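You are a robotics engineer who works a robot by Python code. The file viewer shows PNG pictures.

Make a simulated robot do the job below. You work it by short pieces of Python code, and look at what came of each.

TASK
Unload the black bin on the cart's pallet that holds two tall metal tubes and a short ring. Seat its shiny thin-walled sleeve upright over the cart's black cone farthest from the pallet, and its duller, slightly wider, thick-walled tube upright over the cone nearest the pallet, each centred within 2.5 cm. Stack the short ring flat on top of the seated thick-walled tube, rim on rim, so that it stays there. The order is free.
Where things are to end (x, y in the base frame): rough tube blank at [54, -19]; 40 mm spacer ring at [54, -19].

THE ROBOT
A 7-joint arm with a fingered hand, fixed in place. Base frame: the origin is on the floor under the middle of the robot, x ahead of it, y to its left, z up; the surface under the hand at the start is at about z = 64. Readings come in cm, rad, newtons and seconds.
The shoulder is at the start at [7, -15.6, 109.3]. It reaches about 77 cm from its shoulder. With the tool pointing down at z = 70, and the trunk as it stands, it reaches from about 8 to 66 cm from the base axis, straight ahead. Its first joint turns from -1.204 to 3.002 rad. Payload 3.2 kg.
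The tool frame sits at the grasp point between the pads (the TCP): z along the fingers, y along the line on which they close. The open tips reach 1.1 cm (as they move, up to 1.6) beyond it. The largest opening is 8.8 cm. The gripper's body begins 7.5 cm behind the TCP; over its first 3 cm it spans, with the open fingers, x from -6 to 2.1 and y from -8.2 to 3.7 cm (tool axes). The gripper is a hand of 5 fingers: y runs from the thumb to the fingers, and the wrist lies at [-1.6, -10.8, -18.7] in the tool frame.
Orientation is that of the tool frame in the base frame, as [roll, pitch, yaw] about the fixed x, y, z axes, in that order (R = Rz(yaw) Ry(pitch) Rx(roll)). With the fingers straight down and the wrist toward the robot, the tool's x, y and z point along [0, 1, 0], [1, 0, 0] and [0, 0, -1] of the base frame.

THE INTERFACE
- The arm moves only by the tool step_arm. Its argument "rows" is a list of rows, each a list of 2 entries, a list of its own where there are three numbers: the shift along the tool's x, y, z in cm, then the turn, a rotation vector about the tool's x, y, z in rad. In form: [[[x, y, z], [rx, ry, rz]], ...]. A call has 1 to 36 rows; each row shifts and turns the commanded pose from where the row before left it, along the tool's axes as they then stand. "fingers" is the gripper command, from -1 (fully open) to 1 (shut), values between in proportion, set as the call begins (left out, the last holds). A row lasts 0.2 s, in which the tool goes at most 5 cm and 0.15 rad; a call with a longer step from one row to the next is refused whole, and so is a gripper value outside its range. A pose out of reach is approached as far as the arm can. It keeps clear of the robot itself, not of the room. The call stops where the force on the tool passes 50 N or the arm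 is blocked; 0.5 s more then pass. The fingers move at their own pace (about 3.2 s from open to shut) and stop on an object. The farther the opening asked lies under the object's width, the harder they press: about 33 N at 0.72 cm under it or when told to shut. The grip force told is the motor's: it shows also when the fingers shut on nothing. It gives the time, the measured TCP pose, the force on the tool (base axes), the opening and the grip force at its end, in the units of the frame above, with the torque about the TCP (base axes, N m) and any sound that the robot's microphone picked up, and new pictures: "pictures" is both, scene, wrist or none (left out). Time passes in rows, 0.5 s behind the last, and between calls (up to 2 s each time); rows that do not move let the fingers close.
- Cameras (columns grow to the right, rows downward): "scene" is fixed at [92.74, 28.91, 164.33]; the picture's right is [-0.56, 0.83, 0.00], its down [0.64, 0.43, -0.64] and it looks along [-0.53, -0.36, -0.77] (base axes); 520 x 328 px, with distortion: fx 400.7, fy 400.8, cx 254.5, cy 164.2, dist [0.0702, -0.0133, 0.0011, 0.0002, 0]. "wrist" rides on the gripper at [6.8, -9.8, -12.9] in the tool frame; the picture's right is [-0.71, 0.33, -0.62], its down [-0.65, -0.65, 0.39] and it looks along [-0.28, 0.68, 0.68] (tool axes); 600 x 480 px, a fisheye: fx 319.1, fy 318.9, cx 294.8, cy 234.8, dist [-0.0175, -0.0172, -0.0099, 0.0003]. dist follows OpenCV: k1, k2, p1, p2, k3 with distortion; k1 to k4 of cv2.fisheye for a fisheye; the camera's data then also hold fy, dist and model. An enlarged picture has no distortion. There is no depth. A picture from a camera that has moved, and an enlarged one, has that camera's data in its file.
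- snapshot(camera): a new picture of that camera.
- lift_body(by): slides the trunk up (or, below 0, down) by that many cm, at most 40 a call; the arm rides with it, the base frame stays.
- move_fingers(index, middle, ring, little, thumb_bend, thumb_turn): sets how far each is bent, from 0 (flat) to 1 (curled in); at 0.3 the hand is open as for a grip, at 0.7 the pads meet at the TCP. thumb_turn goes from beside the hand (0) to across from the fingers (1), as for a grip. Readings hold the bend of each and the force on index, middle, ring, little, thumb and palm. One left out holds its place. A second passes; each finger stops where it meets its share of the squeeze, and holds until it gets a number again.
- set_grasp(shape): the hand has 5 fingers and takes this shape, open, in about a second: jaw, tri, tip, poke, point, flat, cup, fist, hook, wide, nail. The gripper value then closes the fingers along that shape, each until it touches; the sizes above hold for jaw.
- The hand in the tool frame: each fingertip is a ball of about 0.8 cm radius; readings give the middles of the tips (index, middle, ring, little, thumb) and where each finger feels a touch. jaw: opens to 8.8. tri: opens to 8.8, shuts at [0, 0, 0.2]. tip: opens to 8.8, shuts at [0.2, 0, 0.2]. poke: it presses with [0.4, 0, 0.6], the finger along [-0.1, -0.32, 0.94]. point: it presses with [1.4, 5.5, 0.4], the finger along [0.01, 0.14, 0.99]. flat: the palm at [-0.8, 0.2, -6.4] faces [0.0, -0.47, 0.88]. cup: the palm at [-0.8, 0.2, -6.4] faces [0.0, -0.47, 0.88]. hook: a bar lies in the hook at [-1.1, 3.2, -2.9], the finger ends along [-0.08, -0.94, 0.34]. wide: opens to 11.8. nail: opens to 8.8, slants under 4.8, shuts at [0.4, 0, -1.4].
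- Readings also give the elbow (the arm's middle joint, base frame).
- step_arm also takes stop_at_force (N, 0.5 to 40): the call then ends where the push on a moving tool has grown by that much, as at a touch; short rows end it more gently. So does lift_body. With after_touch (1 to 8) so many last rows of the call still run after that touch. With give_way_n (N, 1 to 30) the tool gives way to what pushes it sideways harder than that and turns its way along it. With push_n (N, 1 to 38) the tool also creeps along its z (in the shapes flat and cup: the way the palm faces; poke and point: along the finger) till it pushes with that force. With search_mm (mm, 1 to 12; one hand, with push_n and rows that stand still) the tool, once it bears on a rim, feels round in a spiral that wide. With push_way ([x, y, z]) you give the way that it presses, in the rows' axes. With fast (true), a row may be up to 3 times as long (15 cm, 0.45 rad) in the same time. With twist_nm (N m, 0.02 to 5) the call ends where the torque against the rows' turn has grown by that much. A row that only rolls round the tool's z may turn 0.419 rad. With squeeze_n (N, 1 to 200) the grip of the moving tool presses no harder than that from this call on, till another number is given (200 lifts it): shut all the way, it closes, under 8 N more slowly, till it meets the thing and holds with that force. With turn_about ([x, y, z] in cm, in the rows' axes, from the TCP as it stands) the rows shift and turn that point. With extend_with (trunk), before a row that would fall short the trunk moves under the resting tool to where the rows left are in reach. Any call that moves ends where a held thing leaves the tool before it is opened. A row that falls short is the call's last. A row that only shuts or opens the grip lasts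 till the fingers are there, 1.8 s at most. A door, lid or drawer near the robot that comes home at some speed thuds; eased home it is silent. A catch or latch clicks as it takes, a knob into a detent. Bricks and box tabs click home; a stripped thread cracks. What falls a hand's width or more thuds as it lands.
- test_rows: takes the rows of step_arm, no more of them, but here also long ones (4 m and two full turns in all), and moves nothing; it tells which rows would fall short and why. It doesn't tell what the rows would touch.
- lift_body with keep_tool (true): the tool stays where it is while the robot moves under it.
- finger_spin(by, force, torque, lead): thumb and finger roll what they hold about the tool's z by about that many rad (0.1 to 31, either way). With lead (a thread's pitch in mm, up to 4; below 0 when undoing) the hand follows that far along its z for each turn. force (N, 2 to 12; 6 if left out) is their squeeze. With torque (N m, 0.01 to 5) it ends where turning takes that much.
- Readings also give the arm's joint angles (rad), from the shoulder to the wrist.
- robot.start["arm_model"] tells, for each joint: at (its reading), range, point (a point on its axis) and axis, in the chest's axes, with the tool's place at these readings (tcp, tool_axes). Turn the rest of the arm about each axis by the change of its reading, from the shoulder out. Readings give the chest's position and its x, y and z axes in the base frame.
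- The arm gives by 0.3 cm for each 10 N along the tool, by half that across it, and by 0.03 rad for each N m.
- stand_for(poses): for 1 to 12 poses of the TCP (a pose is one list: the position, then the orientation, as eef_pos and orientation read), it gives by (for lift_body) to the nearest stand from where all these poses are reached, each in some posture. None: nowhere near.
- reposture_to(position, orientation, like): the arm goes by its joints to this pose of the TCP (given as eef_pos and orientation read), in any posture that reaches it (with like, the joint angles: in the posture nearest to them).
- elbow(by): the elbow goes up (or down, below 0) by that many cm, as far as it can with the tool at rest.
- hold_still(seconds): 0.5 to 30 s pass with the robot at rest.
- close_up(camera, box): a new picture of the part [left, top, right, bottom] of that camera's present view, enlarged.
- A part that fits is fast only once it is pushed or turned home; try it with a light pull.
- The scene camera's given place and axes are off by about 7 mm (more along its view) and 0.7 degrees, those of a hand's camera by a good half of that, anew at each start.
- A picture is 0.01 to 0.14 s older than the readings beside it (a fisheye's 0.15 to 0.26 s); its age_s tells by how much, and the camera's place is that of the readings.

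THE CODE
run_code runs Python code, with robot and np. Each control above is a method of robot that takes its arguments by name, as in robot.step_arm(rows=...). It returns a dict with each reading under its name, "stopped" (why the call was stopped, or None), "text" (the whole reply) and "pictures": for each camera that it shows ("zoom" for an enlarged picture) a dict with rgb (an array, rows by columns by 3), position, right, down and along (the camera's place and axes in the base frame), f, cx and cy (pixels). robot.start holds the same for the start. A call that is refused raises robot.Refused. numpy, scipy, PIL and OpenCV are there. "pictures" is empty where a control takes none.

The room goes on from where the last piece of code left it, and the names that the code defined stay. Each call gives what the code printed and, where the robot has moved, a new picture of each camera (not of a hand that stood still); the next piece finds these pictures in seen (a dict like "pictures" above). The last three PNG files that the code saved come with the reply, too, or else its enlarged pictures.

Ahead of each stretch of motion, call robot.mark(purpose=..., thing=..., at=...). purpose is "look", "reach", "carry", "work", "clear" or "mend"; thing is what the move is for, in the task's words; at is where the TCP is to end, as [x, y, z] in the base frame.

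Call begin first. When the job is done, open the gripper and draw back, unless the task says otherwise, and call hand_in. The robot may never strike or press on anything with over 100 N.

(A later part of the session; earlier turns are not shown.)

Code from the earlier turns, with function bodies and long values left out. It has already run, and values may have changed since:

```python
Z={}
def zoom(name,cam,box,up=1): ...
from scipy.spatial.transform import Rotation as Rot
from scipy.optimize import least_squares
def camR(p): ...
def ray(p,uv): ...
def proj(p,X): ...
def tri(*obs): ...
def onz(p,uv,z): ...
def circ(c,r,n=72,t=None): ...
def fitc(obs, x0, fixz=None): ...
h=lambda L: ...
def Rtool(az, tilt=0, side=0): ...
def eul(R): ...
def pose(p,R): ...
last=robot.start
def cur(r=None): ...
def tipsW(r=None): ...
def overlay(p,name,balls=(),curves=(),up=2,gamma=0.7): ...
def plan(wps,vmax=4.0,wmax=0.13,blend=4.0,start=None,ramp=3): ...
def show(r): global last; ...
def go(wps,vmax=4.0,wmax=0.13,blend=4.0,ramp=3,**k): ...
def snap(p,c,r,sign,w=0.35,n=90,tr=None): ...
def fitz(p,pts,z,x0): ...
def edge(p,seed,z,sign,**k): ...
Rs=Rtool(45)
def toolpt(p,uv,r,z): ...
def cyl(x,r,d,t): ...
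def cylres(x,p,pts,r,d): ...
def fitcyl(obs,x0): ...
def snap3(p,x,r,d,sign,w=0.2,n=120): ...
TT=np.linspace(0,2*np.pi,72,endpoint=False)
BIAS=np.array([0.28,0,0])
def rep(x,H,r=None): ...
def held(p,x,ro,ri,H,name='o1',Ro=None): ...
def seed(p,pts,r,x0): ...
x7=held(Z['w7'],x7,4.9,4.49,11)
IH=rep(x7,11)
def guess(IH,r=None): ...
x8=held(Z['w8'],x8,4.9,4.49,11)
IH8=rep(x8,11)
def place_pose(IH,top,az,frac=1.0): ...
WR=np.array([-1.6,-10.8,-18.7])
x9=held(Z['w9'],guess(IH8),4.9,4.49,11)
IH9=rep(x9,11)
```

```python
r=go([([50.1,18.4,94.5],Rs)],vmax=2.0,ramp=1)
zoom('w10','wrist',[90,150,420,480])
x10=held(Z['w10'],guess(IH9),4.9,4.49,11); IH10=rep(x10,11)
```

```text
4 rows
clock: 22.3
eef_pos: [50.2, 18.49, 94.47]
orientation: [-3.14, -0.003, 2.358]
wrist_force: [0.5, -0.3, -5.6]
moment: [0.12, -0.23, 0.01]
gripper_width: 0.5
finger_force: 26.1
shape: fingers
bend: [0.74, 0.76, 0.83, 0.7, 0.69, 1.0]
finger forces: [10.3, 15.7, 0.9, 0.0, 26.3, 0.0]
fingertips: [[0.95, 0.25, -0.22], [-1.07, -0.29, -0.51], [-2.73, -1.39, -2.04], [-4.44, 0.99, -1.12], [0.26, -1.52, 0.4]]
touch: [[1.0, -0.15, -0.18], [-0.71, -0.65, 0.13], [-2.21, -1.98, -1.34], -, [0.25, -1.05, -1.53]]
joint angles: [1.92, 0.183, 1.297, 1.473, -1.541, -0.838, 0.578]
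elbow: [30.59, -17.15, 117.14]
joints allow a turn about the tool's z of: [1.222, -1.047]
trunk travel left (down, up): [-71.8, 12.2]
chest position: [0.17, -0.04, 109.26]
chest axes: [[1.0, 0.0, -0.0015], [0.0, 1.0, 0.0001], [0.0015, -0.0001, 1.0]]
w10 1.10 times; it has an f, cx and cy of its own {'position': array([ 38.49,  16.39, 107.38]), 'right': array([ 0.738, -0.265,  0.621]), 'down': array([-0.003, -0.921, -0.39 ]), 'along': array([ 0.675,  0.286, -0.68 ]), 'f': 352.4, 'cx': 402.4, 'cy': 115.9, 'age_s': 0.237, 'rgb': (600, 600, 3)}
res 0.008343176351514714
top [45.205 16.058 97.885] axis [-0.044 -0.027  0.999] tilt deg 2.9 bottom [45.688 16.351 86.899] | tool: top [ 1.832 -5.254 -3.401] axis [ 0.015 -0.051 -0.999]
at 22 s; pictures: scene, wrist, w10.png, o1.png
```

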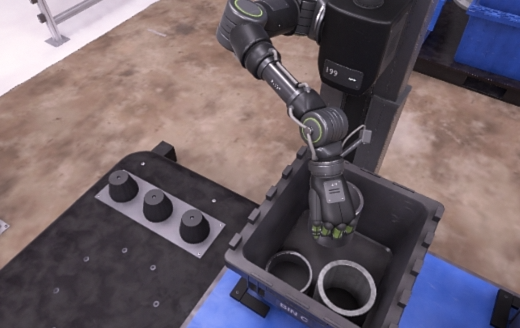

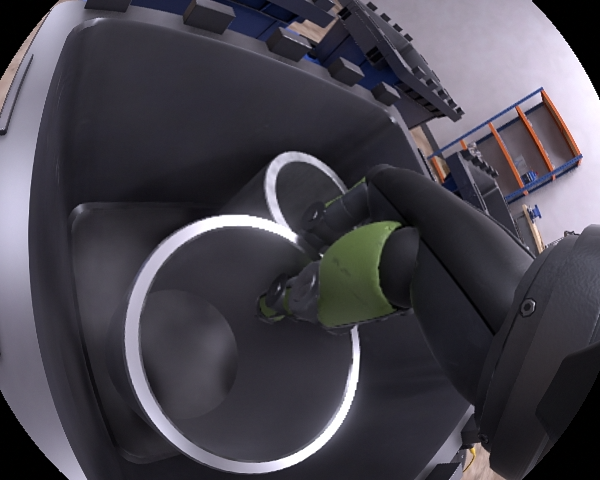

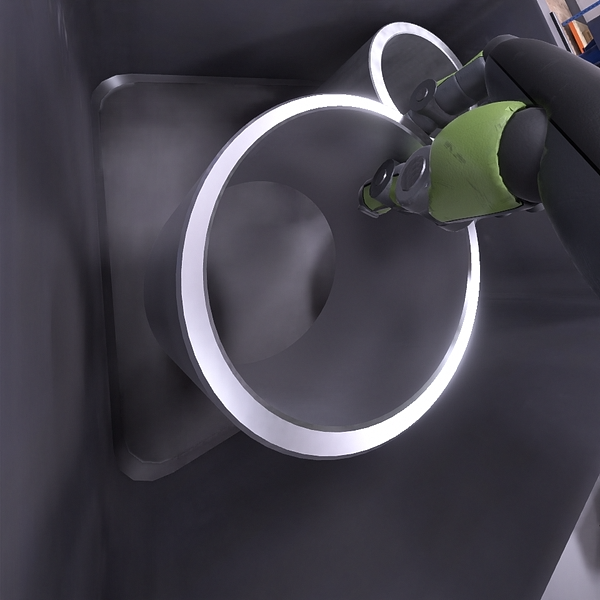

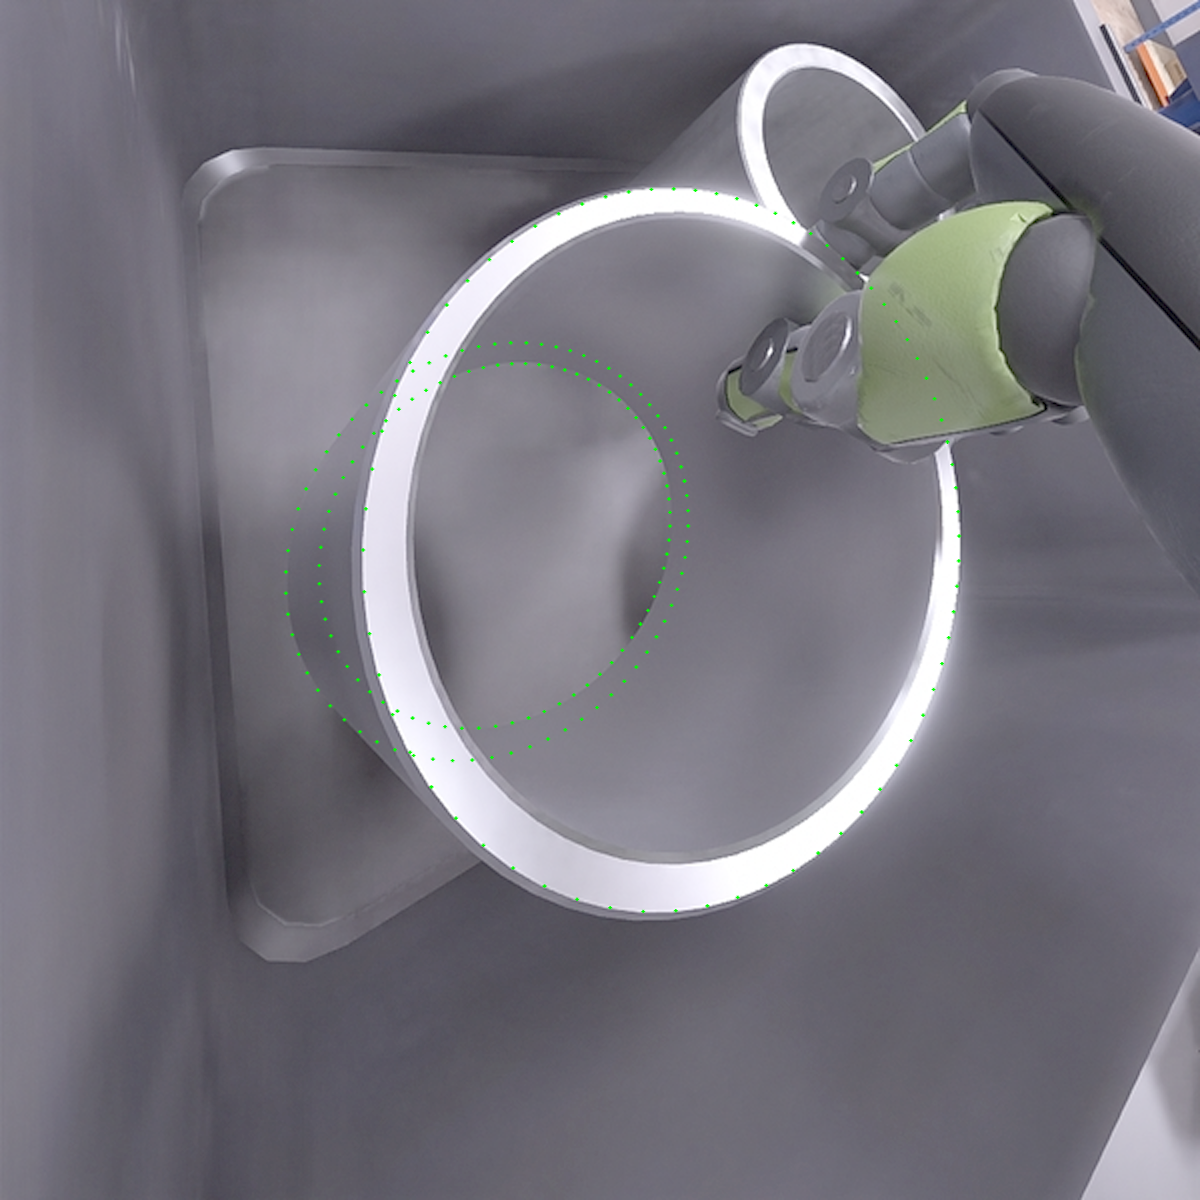

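```python
IH=IH10
far=np.array([55.9,-44.6])
w=[place_pose(IH,[46.5,15,113.5],35),place_pose(IH,[49,-4,113.5],10),place_pose(IH,[*far,101.5],-45)]
rows=plan(w,vmax=3.6,blend=4,ramp=4); t=robot.test_rows(rows=rows)['text']; print(len(rows),t)
if 'every row is in reach' in t:
    show(robot.step_arm(rows=rows))
    zoom('w11','wrist',[90,150,420,480])
    x11=held(Z['w11'],guess(IH),4.9,4.49,11); IH11=rep(x11,11)
```

```text
28 every row is in reach
fingertips at the last pose, as now bent (base frame): [[59.0, -48.9, 98.1], [57.1, -50.0, 98.4], [55.3, -50.4, 99.9], [55.7, -53.3, 99.0], [57.3, -48.1, 97.6]]
clock: 29.1
eef_pos: [58.04, -49.48, 97.75]
orientation: [-3.091, -0.009, 0.784]
wrist_force: [0.8, 0.3, -5.0]
moment: [-0.24, -0.11, 0.01]
gripper_width: 0.51
finger_force: 27.1
shape: fingers
bend: [0.74, 0.76, 0.83, 0.7, 0.7, 1.0]
finger forces: [10.6, 15.8, 0.5, 0.1, 26.5, 0.0]
fingertips: [[0.95, 0.25, -0.22], [-1.07, -0.29, -0.51], [-2.76, -1.36, -2.11], [-4.44, 0.99, -1.12], [0.16, -1.49, 0.42]]
touch: [[1.01, -0.21, -0.19], [-0.68, -0.7, 0.06], [-2.18, -1.88, -1.58], -, [0.18, -0.97, -1.46]]
joint angles: [2.086, 1.045, 0.997, 0.949, -1.665, -1.138, 0.7]
elbow: [20.59, -35.78, 115.03]
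joints allow a turn about the tool's z of: [0.698, -0.698]
trunk travel left (down, up): [-71.8, 12.2]
chest position: [0.38, -0.29, 109.24]
chest axes: [[1.0, 0.0, -0.0016], [0.0, 1.0, 0.0026], [0.0016, -0.0026, 1.0]]
w11 1.10 times; it has an f, cx and cy of its own {'position': array([ 56.37, -38.31, 111.28]), 'right': array([-0.25 , -0.761,  0.599]), 'down': array([-0.932,  0.021, -0.362]), 'along': array([ 0.263, -0.648, -0.714]), 'f': 352.4, 'cx': 402.4, 'cy': 115.9, 'age_s': 0.211, 'rgb': (600, 600, 3)}
res 0.02021232923443783
top [ 55.649 -44.742 101.508] axis [ 0.014 -0.039  0.999] tilt deg 2.4 bottom [ 55.499 -44.312  90.518] | tool: top [ 1.686 -5.227 -3.483] axis [-0.009 -0.013 -1.   ]
at 29 s; pictures: scene, wrist, w11.png, o1.png
```

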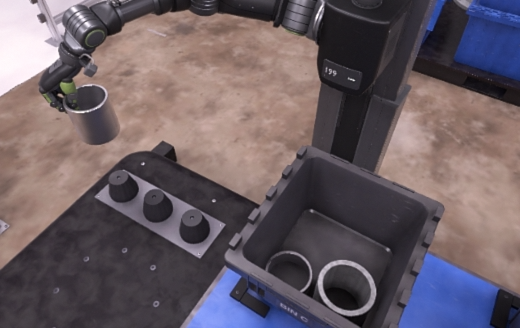

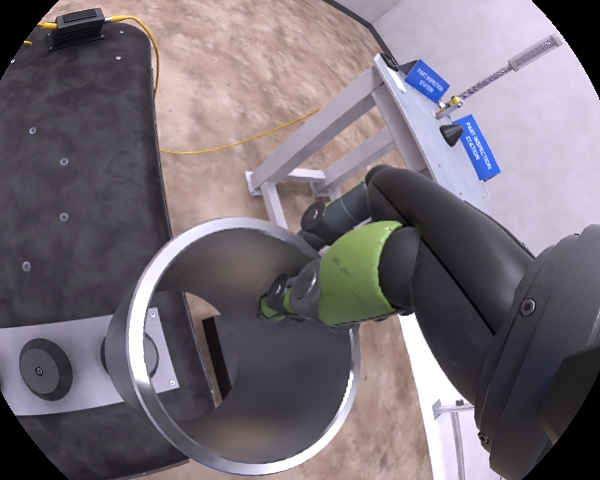

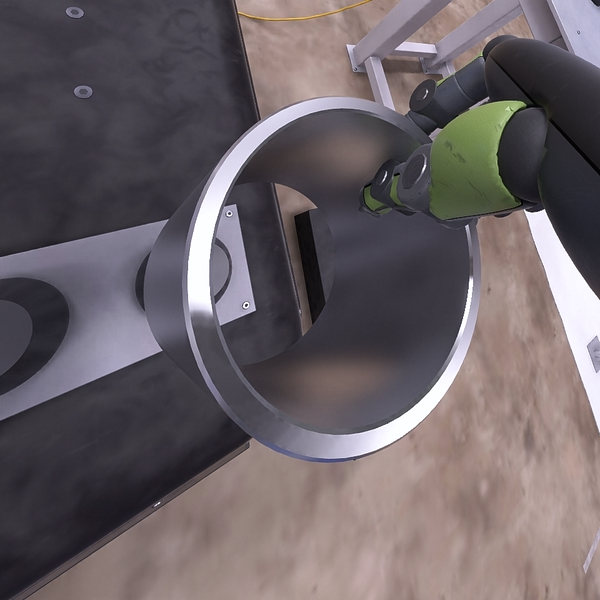

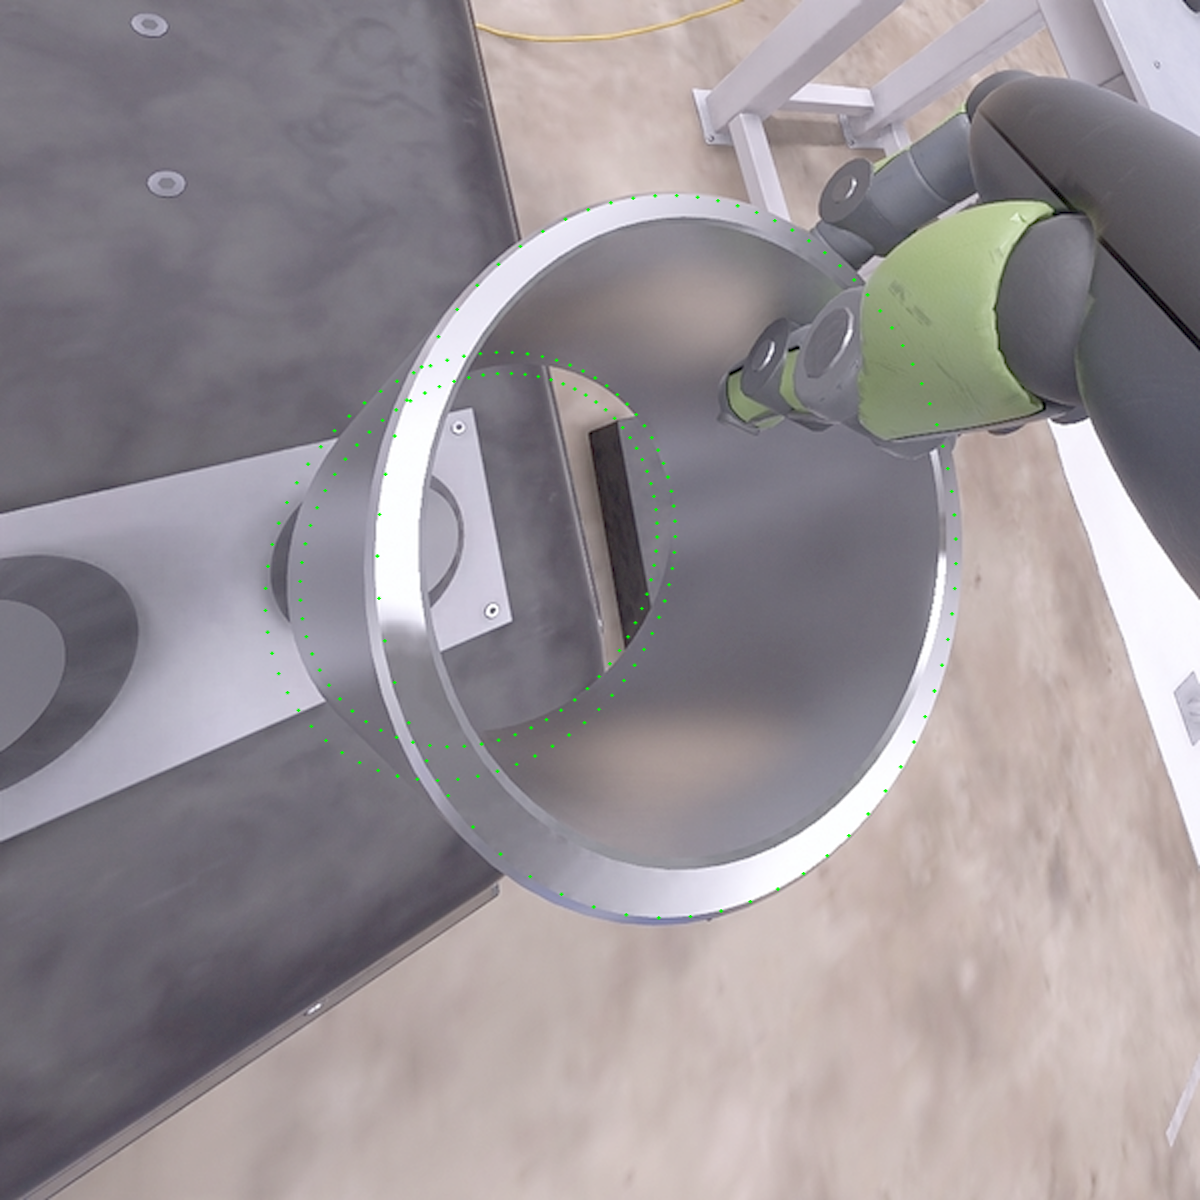

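```python
Rn=cur()[1]
print('mid',onz(seen['wrist'],(39,371),71.4)-Rn@BIAS,'screws',onz(Z['w11'],h([(458.5,427),(491.5,610)]),64.7)-Rn@BIAS)
W11=seen['wrist'];V11=dict(last)
show(robot.lift_body(by=-16.5))
V12=dict(last)
zoom('w12','wrist',[90,150,420,480])
zoom('s12','scene',[75,110,175,215],2)
```

```text
mid [ 55.311 -31.632  71.397] screws [[ 61.577 -49.767  64.697]
 [ 51.219 -50.332  64.697]]
clock: 31.9
eef_pos: [58.15, -49.44, 81.46]
orientation: [-3.092, -0.01, 0.783]
wrist_force: [-0.4, -0.2, -5.4]
moment: [-0.26, -0.09, 0.01]
gripper_width: 0.51
finger_force: 26.3
shape: fingers
bend: [0.74, 0.76, 0.83, 0.7, 0.7, 1.0]
finger forces: [10.6, 15.6, 0.6, 0.0, 26.3, 0.1]
fingertips: [[0.95, 0.25, -0.22], [-1.07, -0.29, -0.51], [-2.76, -1.36, -2.11], [-4.44, 0.99, -1.12], [0.16, -1.49, 0.42]]
touch: [[1.04, -0.22, -0.21], [-0.71, -0.67, 0.13], [-2.2, -1.88, -1.61], -, [0.2, -0.99, -1.52]]
joint angles: [2.047, 1.054, 1.066, 0.946, -1.702, -1.155, 0.696]
elbow: [20.34, -35.89, 98.14]
trunk travel left (down, up): [-55.3, 28.7]
chest position: [0.08, -0.29, 92.87]
chest axes: [[1.0, 0.0, -0.0015], [0.0, 1.0, 0.0025], [0.0015, -0.0025, 1.0]]
w12 1.10 times; it has an f, cx and cy of its own {'position': array([ 56.33, -38.24,  94.89]), 'right': array([-0.25 , -0.76 ,  0.599]), 'down': array([-0.932,  0.022, -0.362]), 'along': array([ 0.262, -0.649, -0.714]), 'f': 352.4, 'cx': 402.4, 'cy': 115.9, 'age_s': 0.224, 'rgb': (600, 600, 3)}
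s12 3.13 times; it has an f, cx and cy of its own {'position': array([ 92.74,  28.91, 164.33]), 'right': array([-0.562,  0.827,  0.   ]), 'down': array([ 0.638,  0.434, -0.636]), 'along': array([-0.526, -0.357, -0.772]), 'f': 1254.7, 'cx': 661.3, 'cy': 169.0, 'age_s': 0.127, 'rgb': (327, 520, 3)}
at 32 s; pictures: scene, wrist, w12.png, s12.png
```

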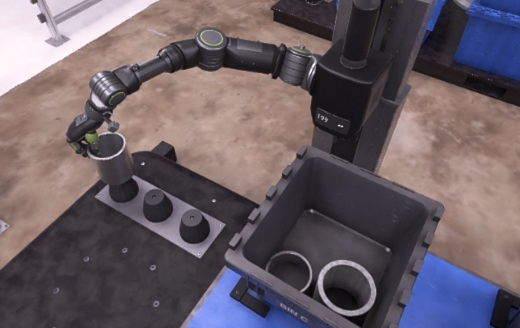

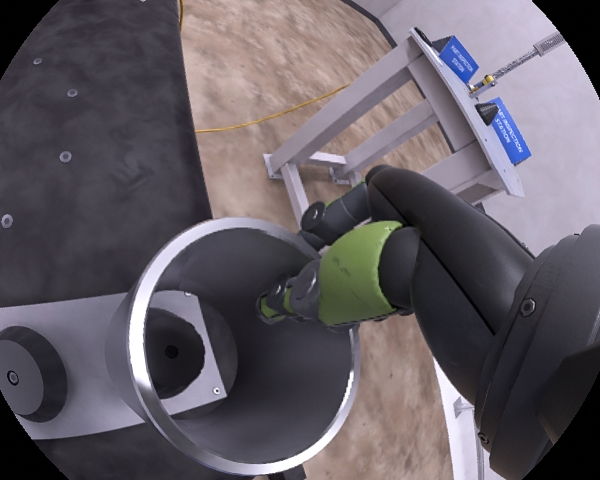

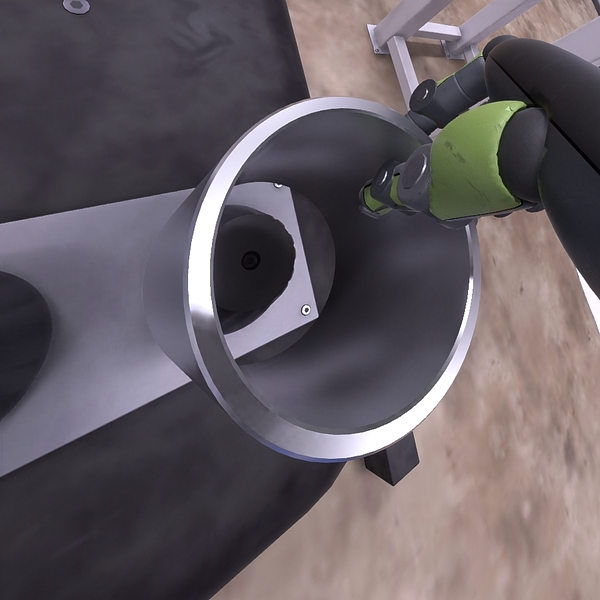

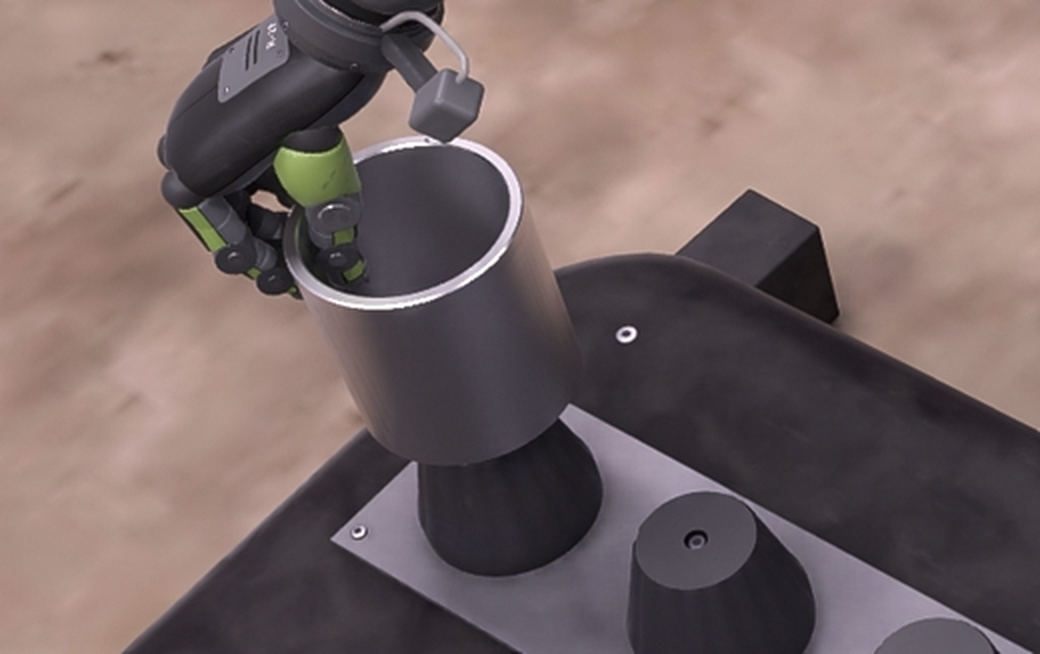

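```python
Rn=cur()[1]; W12=seen['wrist']
for z in (71.2,71.4,71.6): print(z,'far',onz(Z['w12'],(251.5,260.3),z)-Rn@BIAS,'mid',onz(W12,(12.5,377.5),z)-Rn@BIAS)
print(onz(Z['w12'],[(278.5,184.5),(306,310)],64.7)-Rn@BIAS)
top_o=[(187,290),(222,165),(333,97),(479,265),(335,458),(440,395),(232,420)]
top_i=[(211,290),(233,180),(333,108),(468,265),(335,434)]
bot_i=[(262,182),(300,192),(317,207),(335,255),(325,304),(303,335)]
bot_o=[(143,290),(150,255),(163,350)]
x12,e=fitcyl([(Z['w12'],top_o,4.9,0),(Z['w12'],top_i,4.49,0),(Z['w11'] if 0 else Z['w12'],bot_i,4.4,11),(Z['w12'],bot_o,5,11)],guess(IH)); print(e); IH12=rep(x12,11)
overlay(Z['w12'],'o1',(),[cyl(x12,4.9,0,TT),cyl(x12,4.4,11,TT),cyl(x12,5,11,TT)],gamma=0.55)
```

```text
71.2 far [ 55.863 -45.094  71.197] mid [ 55.156 -31.77   71.197]
71.4 far [ 55.866 -45.038  71.397] mid [ 55.164 -31.827  71.397]
71.6 far [ 55.868 -44.982  71.597] mid [ 55.173 -31.883  71.597]
[[ 61.247 -49.884  64.697]
 [ 51.009 -50.46   64.697]]
0.022589347697777207
top [ 55.574 -44.683  85.092] axis [-0.003  0.     1.   ] tilt deg 0.2 bottom [ 55.603 -44.686  74.093] | tool: top [ 1.566 -5.362 -3.355] axis [ 0.008 -0.052 -0.999]
at 32 s; pictures: o1.png
```

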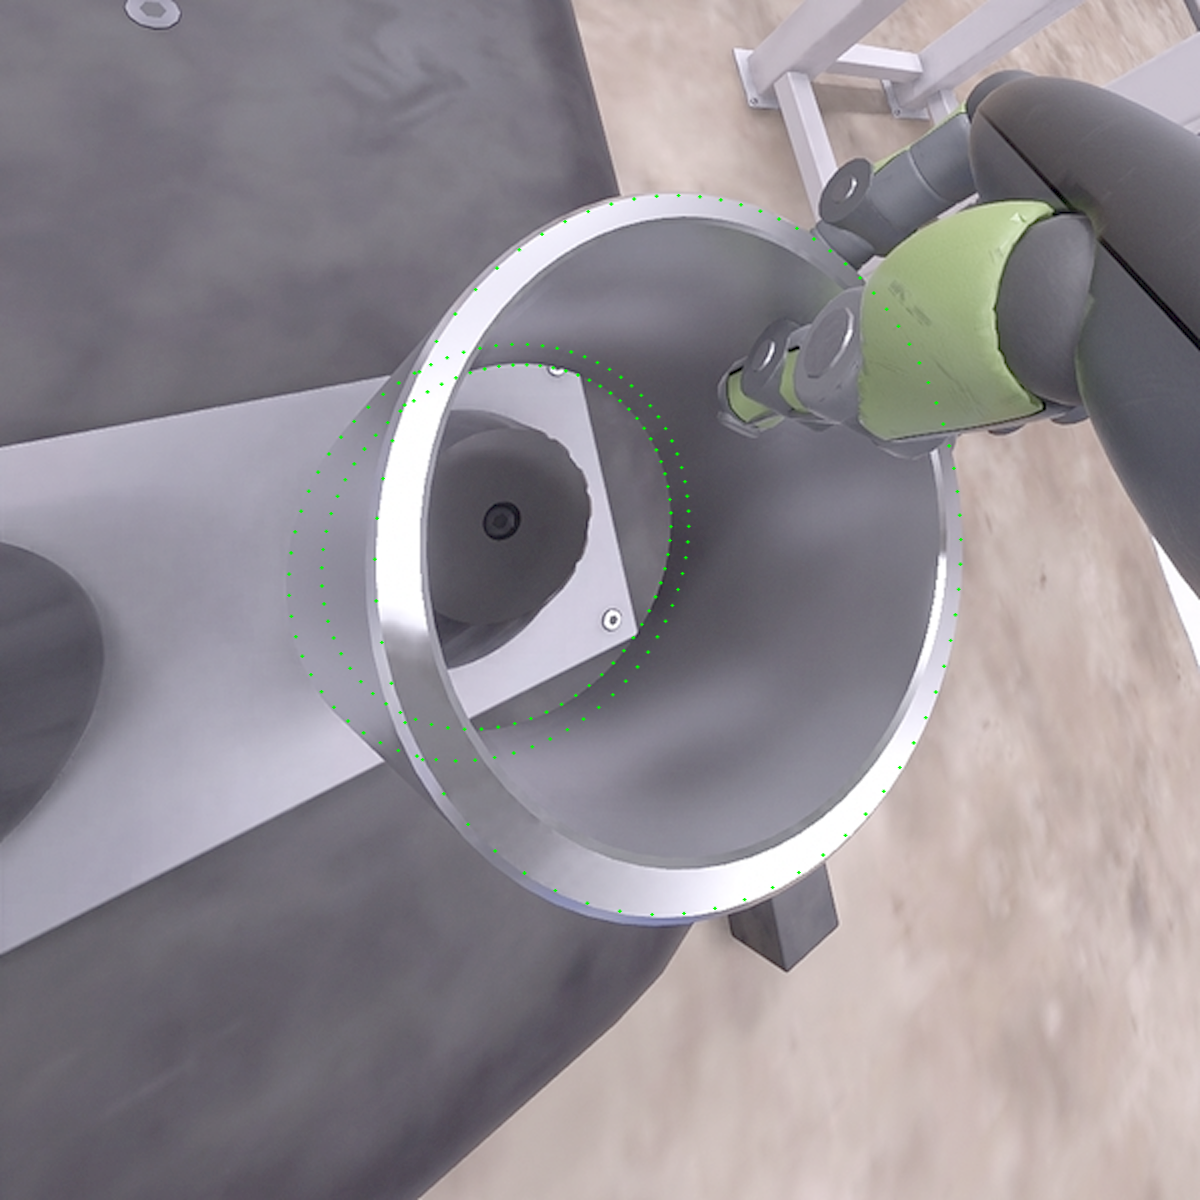

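```python
P,Rp=cur(); T=P+[0.27,-0.34,0]
robot.mark(purpose='carry',thing='shiny thin-walled sleeve',at=[float(T[0]),float(T[1]),72.0])
r=go([(T-[0,0,2.5],Rp),(T-[0,0,7.5],Rp)],vmax=2,ramp=2)
r=go([(T-[0,0,10.6],Rp)],vmax=0.3,ramp=0,stop_at_force=6)
zoom('s13','scene',[75,120,175,215],2)
```

```text
6 rows
clock: 33.6
eef_pos: [58.3, -49.69, 73.83]
orientation: [-3.087, -0.015, 0.784]
wrist_force: [-0.4, -0.1, -5.2]
moment: [-0.24, -0.12, -0.01]
gripper_width: 0.51
finger_force: 26.4
shape: fingers
bend: [0.74, 0.76, 0.83, 0.7, 0.7, 1.0]
finger forces: [10.7, 15.5, 0.5, 0.0, 26.3, 0.0]
fingertips: [[0.95, 0.25, -0.22], [-1.07, -0.29, -0.51], [-2.76, -1.36, -2.11], [-4.44, 0.99, -1.12], [0.16, -1.49, 0.42]]
touch: [[1.03, -0.23, -0.2], [-0.74, -0.64, 0.1], [-2.21, -2.02, -1.62], -, [0.24, -1.02, -1.5]]
joint angles: [1.918, 1.072, 1.0, 0.972, -1.677, -0.977, 0.77]
elbow: [20.77, -36.21, 96.31]
joints allow a turn about the tool's z of: [0.698, -0.698]
trunk travel left (down, up): [-55.3, 28.7]
chest position: [0.09, -0.3, 92.86]
chest axes: [[1.0, 0.0, -0.0017], [0.0, 1.0, 0.0027], [0.0017, -0.0027, 1.0]]
10 rows
clock: 36.1
eef_pos: [58.67, -49.86, 71.73]
orientation: [-3.087, -0.013, 0.784]
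wrist_force: [-0.1, -0.1, -4.1]
moment: [-0.24, -0.13, 0.01]
gripper_width: 0.46
finger_force: 24.0
shape: fingers
bend: [0.74, 0.76, 0.83, 0.7, 0.69, 1.0]
finger forces: [9.7, 14.6, 0.0, 0.0, 24.1, 0.1]
fingertips: [[0.87, 0.28, -0.19], [-1.07, -0.29, -0.51], [-2.75, -1.19, -2.17], [-4.44, 0.99, -1.12], [0.19, -1.51, 0.36]]
touch: [[0.98, -0.21, -0.08], [-0.65, -0.7, 0.12], -, -, [0.33, -0.97, -1.5]]
joint angles: [1.871, 1.052, 0.979, 0.944, -1.656, -0.925, 0.778]
elbow: [21.27, -35.95, 95.68]
joints allow a turn about the tool's z of: [0.698, -0.698]
trunk travel left (down, up): [-55.4, 28.6]
chest position: [0.06, -0.29, 92.85]
chest axes: [[1.0, 0.0, -0.0014], [0.0, 1.0, 0.0025], [0.0014, -0.0025, 1.0]]
stopped in row 10: the force on the tool changed by as much as was asked; the commanded pose now lies on the row's line, as far along as the tool got
s13 3.46 times; it has an f, cx and cy of its own {'position': array([ 92.74,  28.91, 164.33]), 'right': array([-0.562,  0.827,  0.   ]), 'down': array([ 0.638,  0.434, -0.636]), 'along': array([-0.526, -0.357, -0.772]), 'f': 1386.9, 'cx': 703.6, 'cy': 152.4, 'age_s': 0.125, 'rgb': (327, 520, 3)}
at 36 s; pictures: scene, wrist, s13.png
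```

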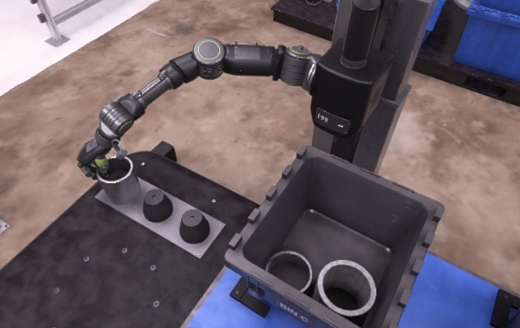

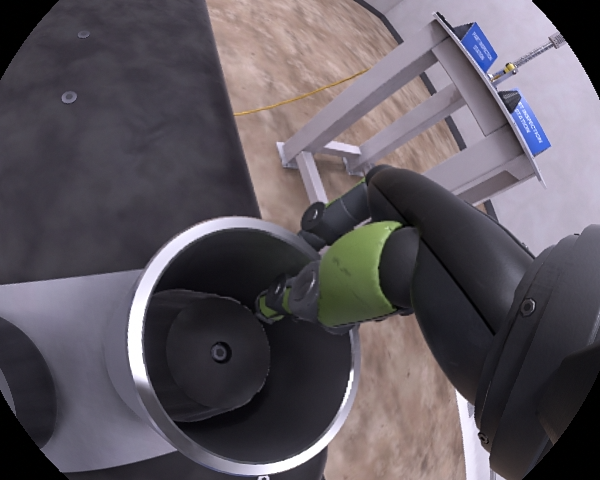

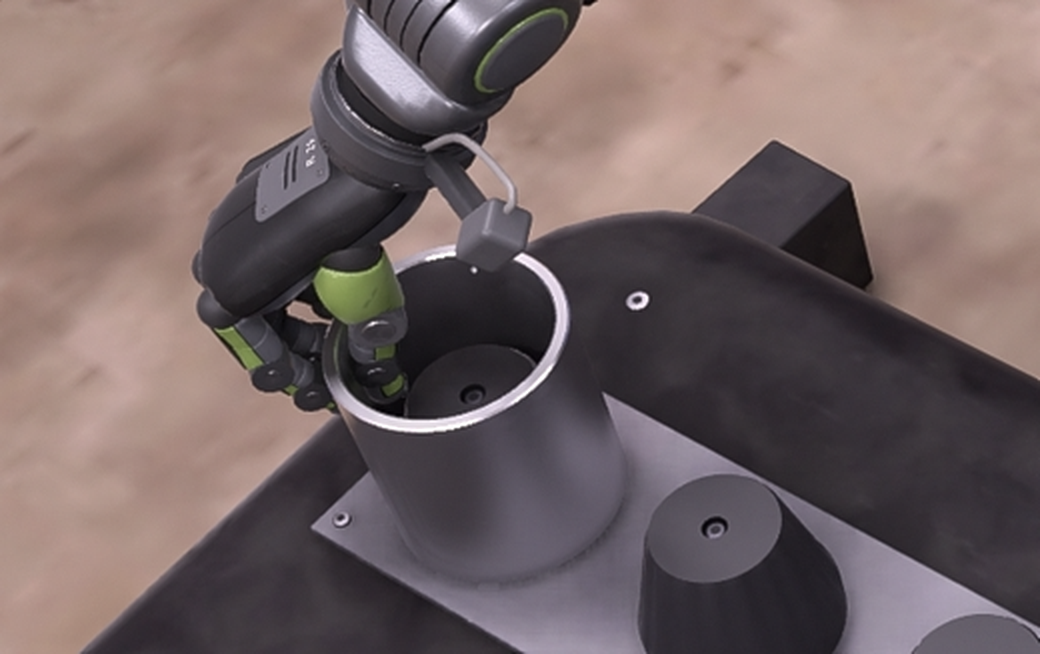

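```python
robot.mark(purpose='clear',thing='shiny thin-walled sleeve',at=[58.7,-49.9,88.2])
show(robot.move_fingers(index=0.55,middle=0.55,ring=0.6,little=0.55,thumb_bend=0.61))
if max(last['finger forces'])<2:
    show(robot.lift_body(by=16.5))
zoom('s14','scene',[75,135,175,215],2)
```

```text
clock: 37.4
eef_pos: [58.29, -49.73, 71.79]
orientation: [-3.097, -0.005, 0.782]
wrist_force: [2.2, -2.6, -0.3]
mean force: [-0.18, 0.05, -0.24]
moment: [-0.01, 0.03, 0.01]
gripper_width: 2.63
finger_force: 2.0
shape: fingers
bend: [0.55, 0.56, 0.63, 0.57, 0.65, 1.0]
finger forces: [0.1, 0.0, 0.0, 0.0, 3.0, 0.0]
fingertips: [[0.98, 2.38, 0.3], [-1.16, 2.26, 0.29], [-2.85, 1.68, -0.1], [-4.41, 2.27, -1.24], [0.27, -1.76, 0.33]]
touch: [-, -, -, -, [0.59, -2.52, 0.73]]
joint angles: [1.88, 1.056, 0.972, 0.96, -1.674, -0.927, 0.794]
elbow: [21.27, -36.31, 95.71]
trunk travel left (down, up): [-55.4, 28.6]
chest position: [0.18, -0.12, 92.81]
chest axes: [[1.0, 0.0001, -0.0009], [-0.0001, 1.0, 0.0021], [0.0009, -0.0021, 1.0]]
s14 4.11 times; it has an f, cx and cy of its own {'position': array([ 92.74,  28.91, 164.33]), 'right': array([-0.562,  0.827,  0.   ]), 'down': array([ 0.638,  0.434, -0.636]), 'along': array([-0.526, -0.357, -0.772]), 'f': 1647.2, 'cx': 786.9, 'cy': 119.5, 'age_s': 0.113, 'rgb': (327, 520, 3)}
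at 37 s; pictures: scene, wrist, s14.png
```

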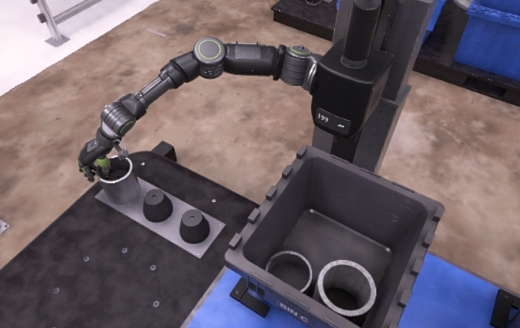

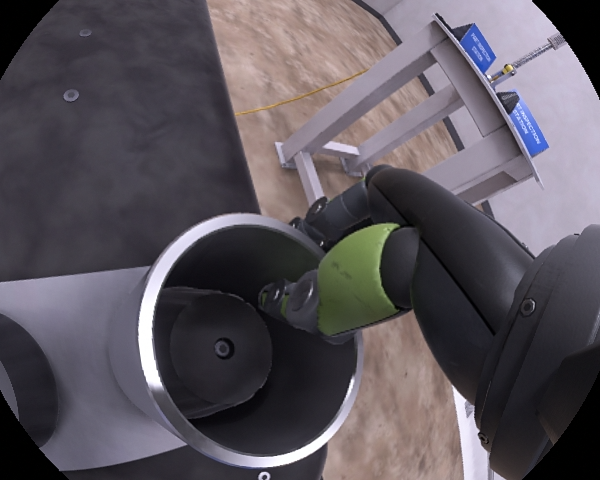

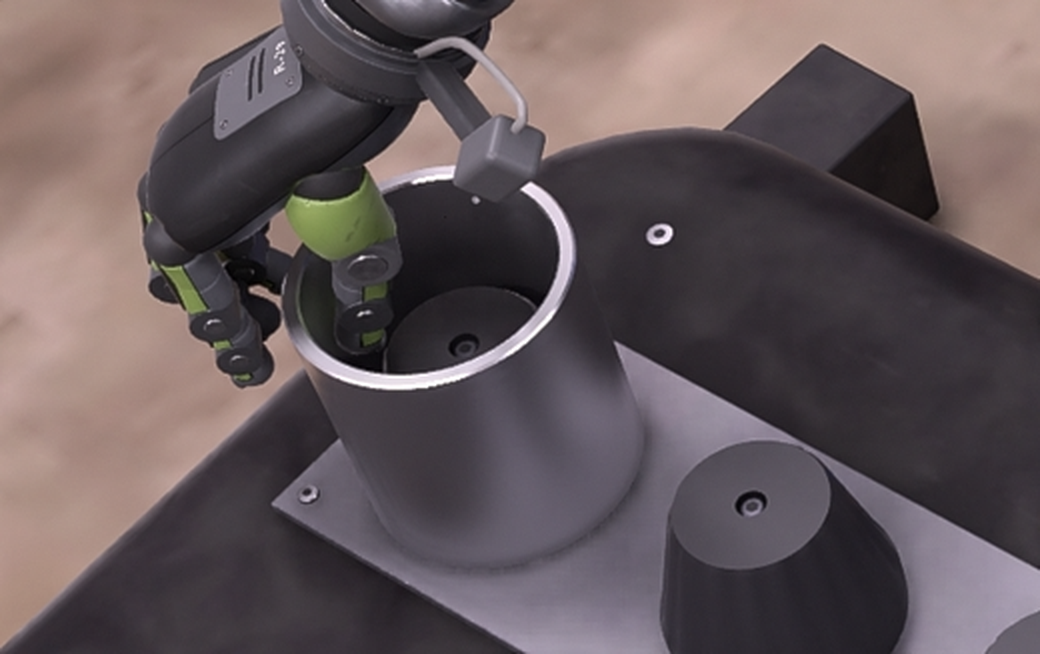

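```python
show(robot.lift_body(by=16.5))
Rt=Rtool(35); cT=np.array([57.93,25.31,91.2]); T=cT-Rt@np.array([-1.5,4.0,0]); print(T)
robot.mark(purpose='reach',thing='thick-walled tube',at=[float(T[0]),float(T[1]),87.3])
rows=plan([([52,-9,104.5],Rtool(10)),([53,20,104.5],Rtool(33)),([T[0],T[1],94.5],Rt)],vmax=4.8,blend=6,ramp=3)
t=robot.test_rows(rows=rows)['text']; print(len(rows),t)
if 'every row is in reach' in t and not last['stopped']:
    show(robot.step_arm(rows=rows,fingers=0.1))
    V15=dict(last)
    zoom('w15','wrist',[170,120,400,350])
    zoom('s15','scene',[75,150,165,215],2)
    zoom('s15b','scene',[270,190,400,328],2)
```

```text
clock: 39.9
eef_pos: [58.42, -49.61, 88.14]
orientation: [-3.092, -0.006, 0.784]
wrist_force: [0.6, -0.1, 0.0]
moment: [0.04, 0.03, 0.0]
gripper_width: 3.91
finger_force: 0.0
shape: fingers
bend: [0.55, 0.55, 0.59, 0.55, 0.54, 0.99]
finger forces: [0.1, 0.0, 0.1, 0.0, 0.0, 0.0]
fingertips: [[0.87, 2.42, 0.37], [-1.04, 2.5, 0.22], [-2.82, 2.02, 0.12], [-4.37, 2.48, -1.21], [0.07, -2.91, 0.32]]
joint angles: [1.866, 1.058, 0.984, 0.962, -1.681, -0.925, 0.796]
elbow: [21.04, -36.06, 112.03]
trunk travel left (down, up): [-71.9, 12.1]
chest position: [0.1, -0.3, 109.4]
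chest axes: [[1.0, 0.0, -0.001], [0.0, 1.0, 0.0022], [0.001, -0.0022, 1.0]]
[53.793 24.244 91.2  ]
21 every row is in reach
fingertips at the last pose, as now bent (base frame): [[55.4, 26.2, 94.3], [56.5, 24.6, 94.3], [57.2, 22.9, 94.5], [58.5, 21.9, 95.8], [51.5, 22.5, 94.3]]
clock: 45.4
eef_pos: [54.06, 24.02, 94.63]
orientation: [3.136, -0.001, 2.181]
wrist_force: [-0.1, 0.3, -1.2]
moment: [-0.03, 0.0, 0.03]
gripper_width: 4.99
finger_force: 0.1
shape: wide
bend: [0.48, 0.46, 0.46, 0.45, 0.47, 1.0]
finger forces: [0.1, 0.0, 0.0, 0.0, 0.1, 0.0]
fingertips: [[0.86, 3.13, 0.22], [-0.97, 3.42, 0.23], [-2.8, 3.45, 0.08], [-4.47, 3.56, -1.39], [0.08, -3.55, 0.2]]
joint angles: [1.876, -0.136, 1.279, 1.051, -1.525, -0.895, 0.661]
elbow: [30.42, -9.52, 115.96]
joints allow a turn about the tool's z of: [0.524, -0.698]
trunk travel left (down, up): [-71.9, 12.1]
chest position: [0.03, 0.02, 109.29]
chest axes: [[1.0, 0.0, -0.0011], [0.0, 1.0, 0.0002], [0.0011, -0.0002, 1.0]]
w15 2.34 times; it has an f, cx and cy of its own {'position': array([ 42.04,  23.87, 107.35]), 'right': array([ 0.674, -0.392,  0.626]), 'down': array([-0.162, -0.906, -0.392]), 'along': array([ 0.721,  0.163, -0.674]), 'f': 746.1, 'cx': 328.0, 'cy': 299.1, 'age_s': 0.222, 'rgb': (600, 600, 3)}
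s15 5.06 times; it has an f, cx and cy of its own {'position': array([ 92.74,  28.91, 164.33]), 'right': array([-0.562,  0.827,  0.   ]), 'down': array([ 0.638,  0.434, -0.636]), 'along': array([-0.526, -0.357, -0.772]), 'f': 2027.8, 'cx': 933.8, 'cy': 71.5, 'age_s': 0.125, 'rgb': (327, 520, 3)}
s15b 2.40 times; it has an f, cx and cy of its own {'position': array([ 92.74,  28.91, 164.33]), 'right': array([-0.562,  0.827,  0.   ]), 'down': array([ 0.638,  0.434, -0.636]), 'along': array([-0.526, -0.357, -0.772]), 'f': 963.0, 'cx': 68.4, 'cy': -61.3, 'age_s': 0.125, 'rgb': (327, 520, 3)}
at 45 s; pictures: scene, wrist, w15.png, s15.png, s15b.png
```

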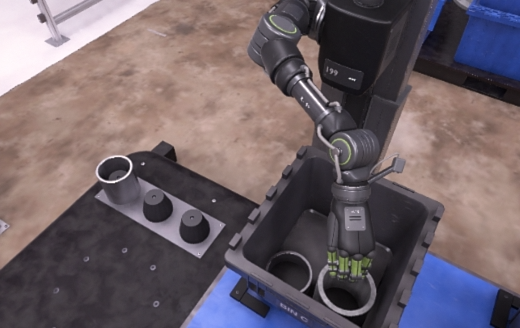

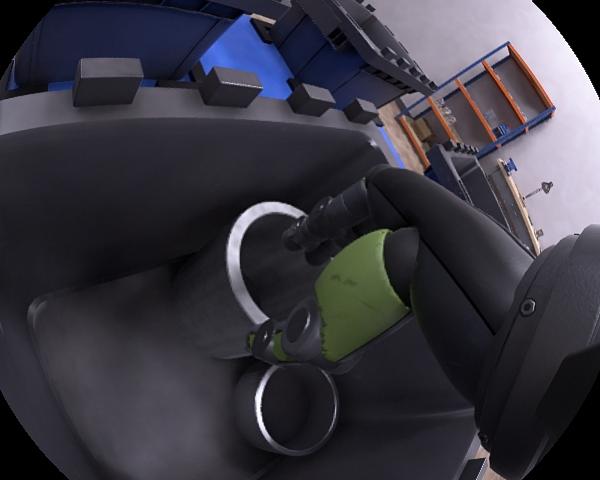

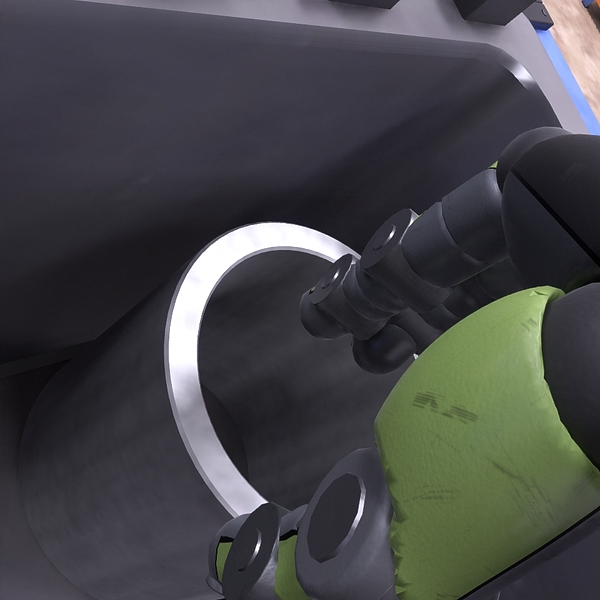

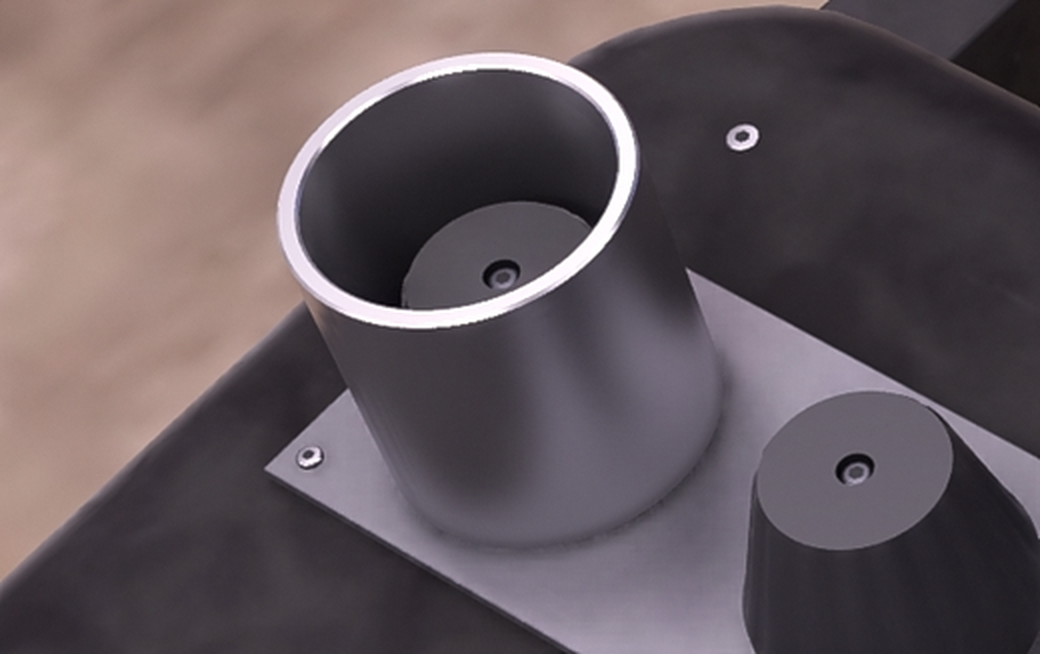

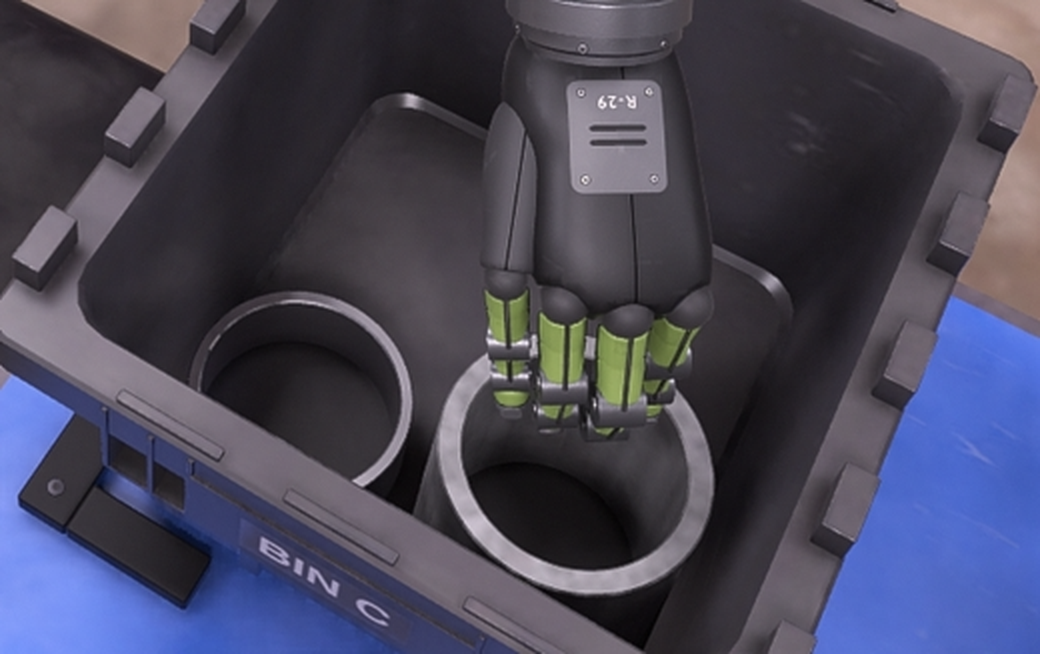

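```python
P,Rn=cur()
a=edge(Z['w15'],[(170,350),(205,250),(275,223),(345,248),(230,505)],91.15,-1); b=edge(Z['w15'],[(197,350),(225,272),(280,249),(260,490)],91.15,1)
def fit_fixed(obs,z,x0):
    f=lambda x:np.concatenate([np.hypot(*(onz(p,pts,z if len(x)==2 else x[2])[:,:2]-x[:2]).T)-r for p,pts,r in obs])
    r=least_squares(f,x0,loss='cauchy',f_scale=0.05); return r.x,np.median(abs(r.fun))
c,e=fit_fixed([(Z['w15'],a,5.3),(Z['w15'],b,4.45)],91.15,[57.7,25.5]); c=np.r_[c,91.15]-Rn@BIAS; print('tube',c,e,'tool',(c-P)@Rn)
print(fit_fixed([(Z['w15'],a,5.3),(Z['w15'],b,4.45)],91.15,[57.7,25.5,91]))
zoom('w15r','wrist',[225,345,350,470])
# seated sleeve against its cone, both in the scene camera
a=edge(Z['s15'],h([(277,215),(500,52),(640,160),(420,329)]),75.6,-1); print(onz(Z['s15'],h((501,274)),71.4))
```

```text
[57.929 25.318  5.374] 34
[57.805 25.375  4.392] 39
tube [58.044 25.163 91.15 ] 0.014726159688560614 tool [-1.35   3.9    3.501]
(array([57.827, 25.364, 91.224]), np.float64(0.011385022045765858))
w15r 3.16 times; it has an f, cx and cy of its own {'position': array([ 42.04,  23.87, 107.35]), 'right': array([ 0.674, -0.392,  0.626]), 'down': array([-0.162, -0.906, -0.392]), 'along': array([ 0.721,  0.163, -0.674]), 'f': 1006.8, 'cx': 330.9, 'cy': -363.6, 'age_s': 0.222, 'rgb': (600, 600, 3)}
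[ 55.82  -44.089   4.963] 75
[ 55.669 -44.099  71.4  ]
at 45 s; pictures: w15r.png
```

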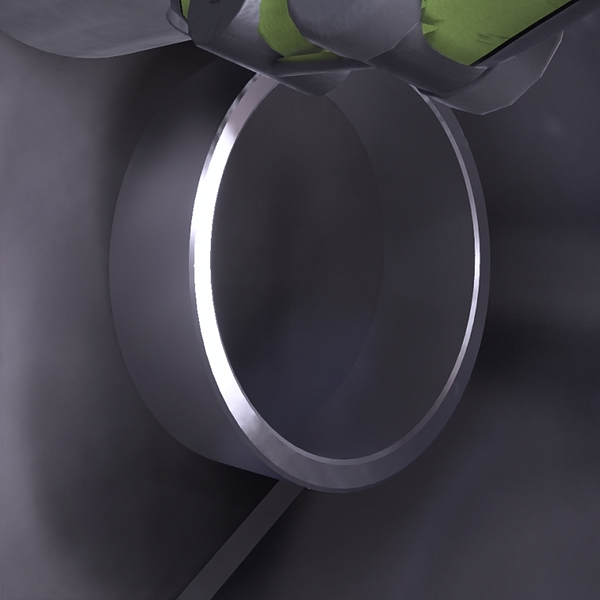

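```python
c,e=fit_fixed([(Z['w15r'],[(188,260),(205,155),(491,270),(330,492),(222,415),(440,440),(462,130)],5.0),(Z['w15r'],[(213,260),(473,265),(335,459)],4.42)],84.15,[58.5,14]); cR=np.r_[c,84.15]-Rn@BIAS; print('ring',cR,e)
cT=np.array([58.04,25.16,91.15]); T=cT-Rt@np.array([-1.6,3.9,0]); print(T)
r=go([([T[0],T[1],92.8],Rt),([T[0],T[1],87.3],Rt)],vmax=0.5,ramp=0,stop_at_force=5)
V16=dict(last)
zoom('w16','wrist',[170,100,420,350])
```

```text
ring [58.793 13.535 84.15 ] 0.0326010370459926
[53.928 24.234 91.15 ]
15 rows
clock: 48.8
eef_pos: [53.89, 24.29, 87.24]
orientation: [-3.135, -0.003, 2.181]
wrist_force: [0.1, 0.2, -1.1]
moment: [-0.01, 0.05, -0.02]
gripper_width: 4.99
finger_force: 0.0
shape: wide
bend: [0.48, 0.46, 0.46, 0.45, 0.47, 1.0]
finger forces: [0.0, 0.0, 0.0, 0.1, 0.0, 0.1]
fingertips: [[0.86, 3.13, 0.22], [-0.97, 3.42, 0.23], [-2.8, 3.45, 0.08], [-4.47, 3.56, -1.39], [0.08, -3.55, 0.2]]
joint angles: [1.756, -0.173, 1.183, 1.037, -1.618, -0.785, 0.737]
elbow: [30.86, -8.97, 112.77]
joints allow a turn about the tool's z of: [0.524, -0.698]
trunk travel left (down, up): [-71.9, 12.1]
chest position: [0.03, 0.03, 109.32]
chest axes: [[1.0, 0.0, -0.0011], [0.0, 1.0, 0.0001], [0.0011, -0.0001, 1.0]]
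w16 2.11 times; it has an f, cx and cy of its own {'position': array([ 41.93,  24.34, 100.17]), 'right': array([ 0.681, -0.388,  0.621]), 'down': array([-0.165, -0.908, -0.385]), 'along': array([ 0.714,  0.16 , -0.682]), 'f': 672.1, 'cx': 299.2, 'cy': 326.2, 'age_s': 0.217, 'rgb': (600, 600, 3)}
at 49 s; pictures: scene, wrist, w16.png
```

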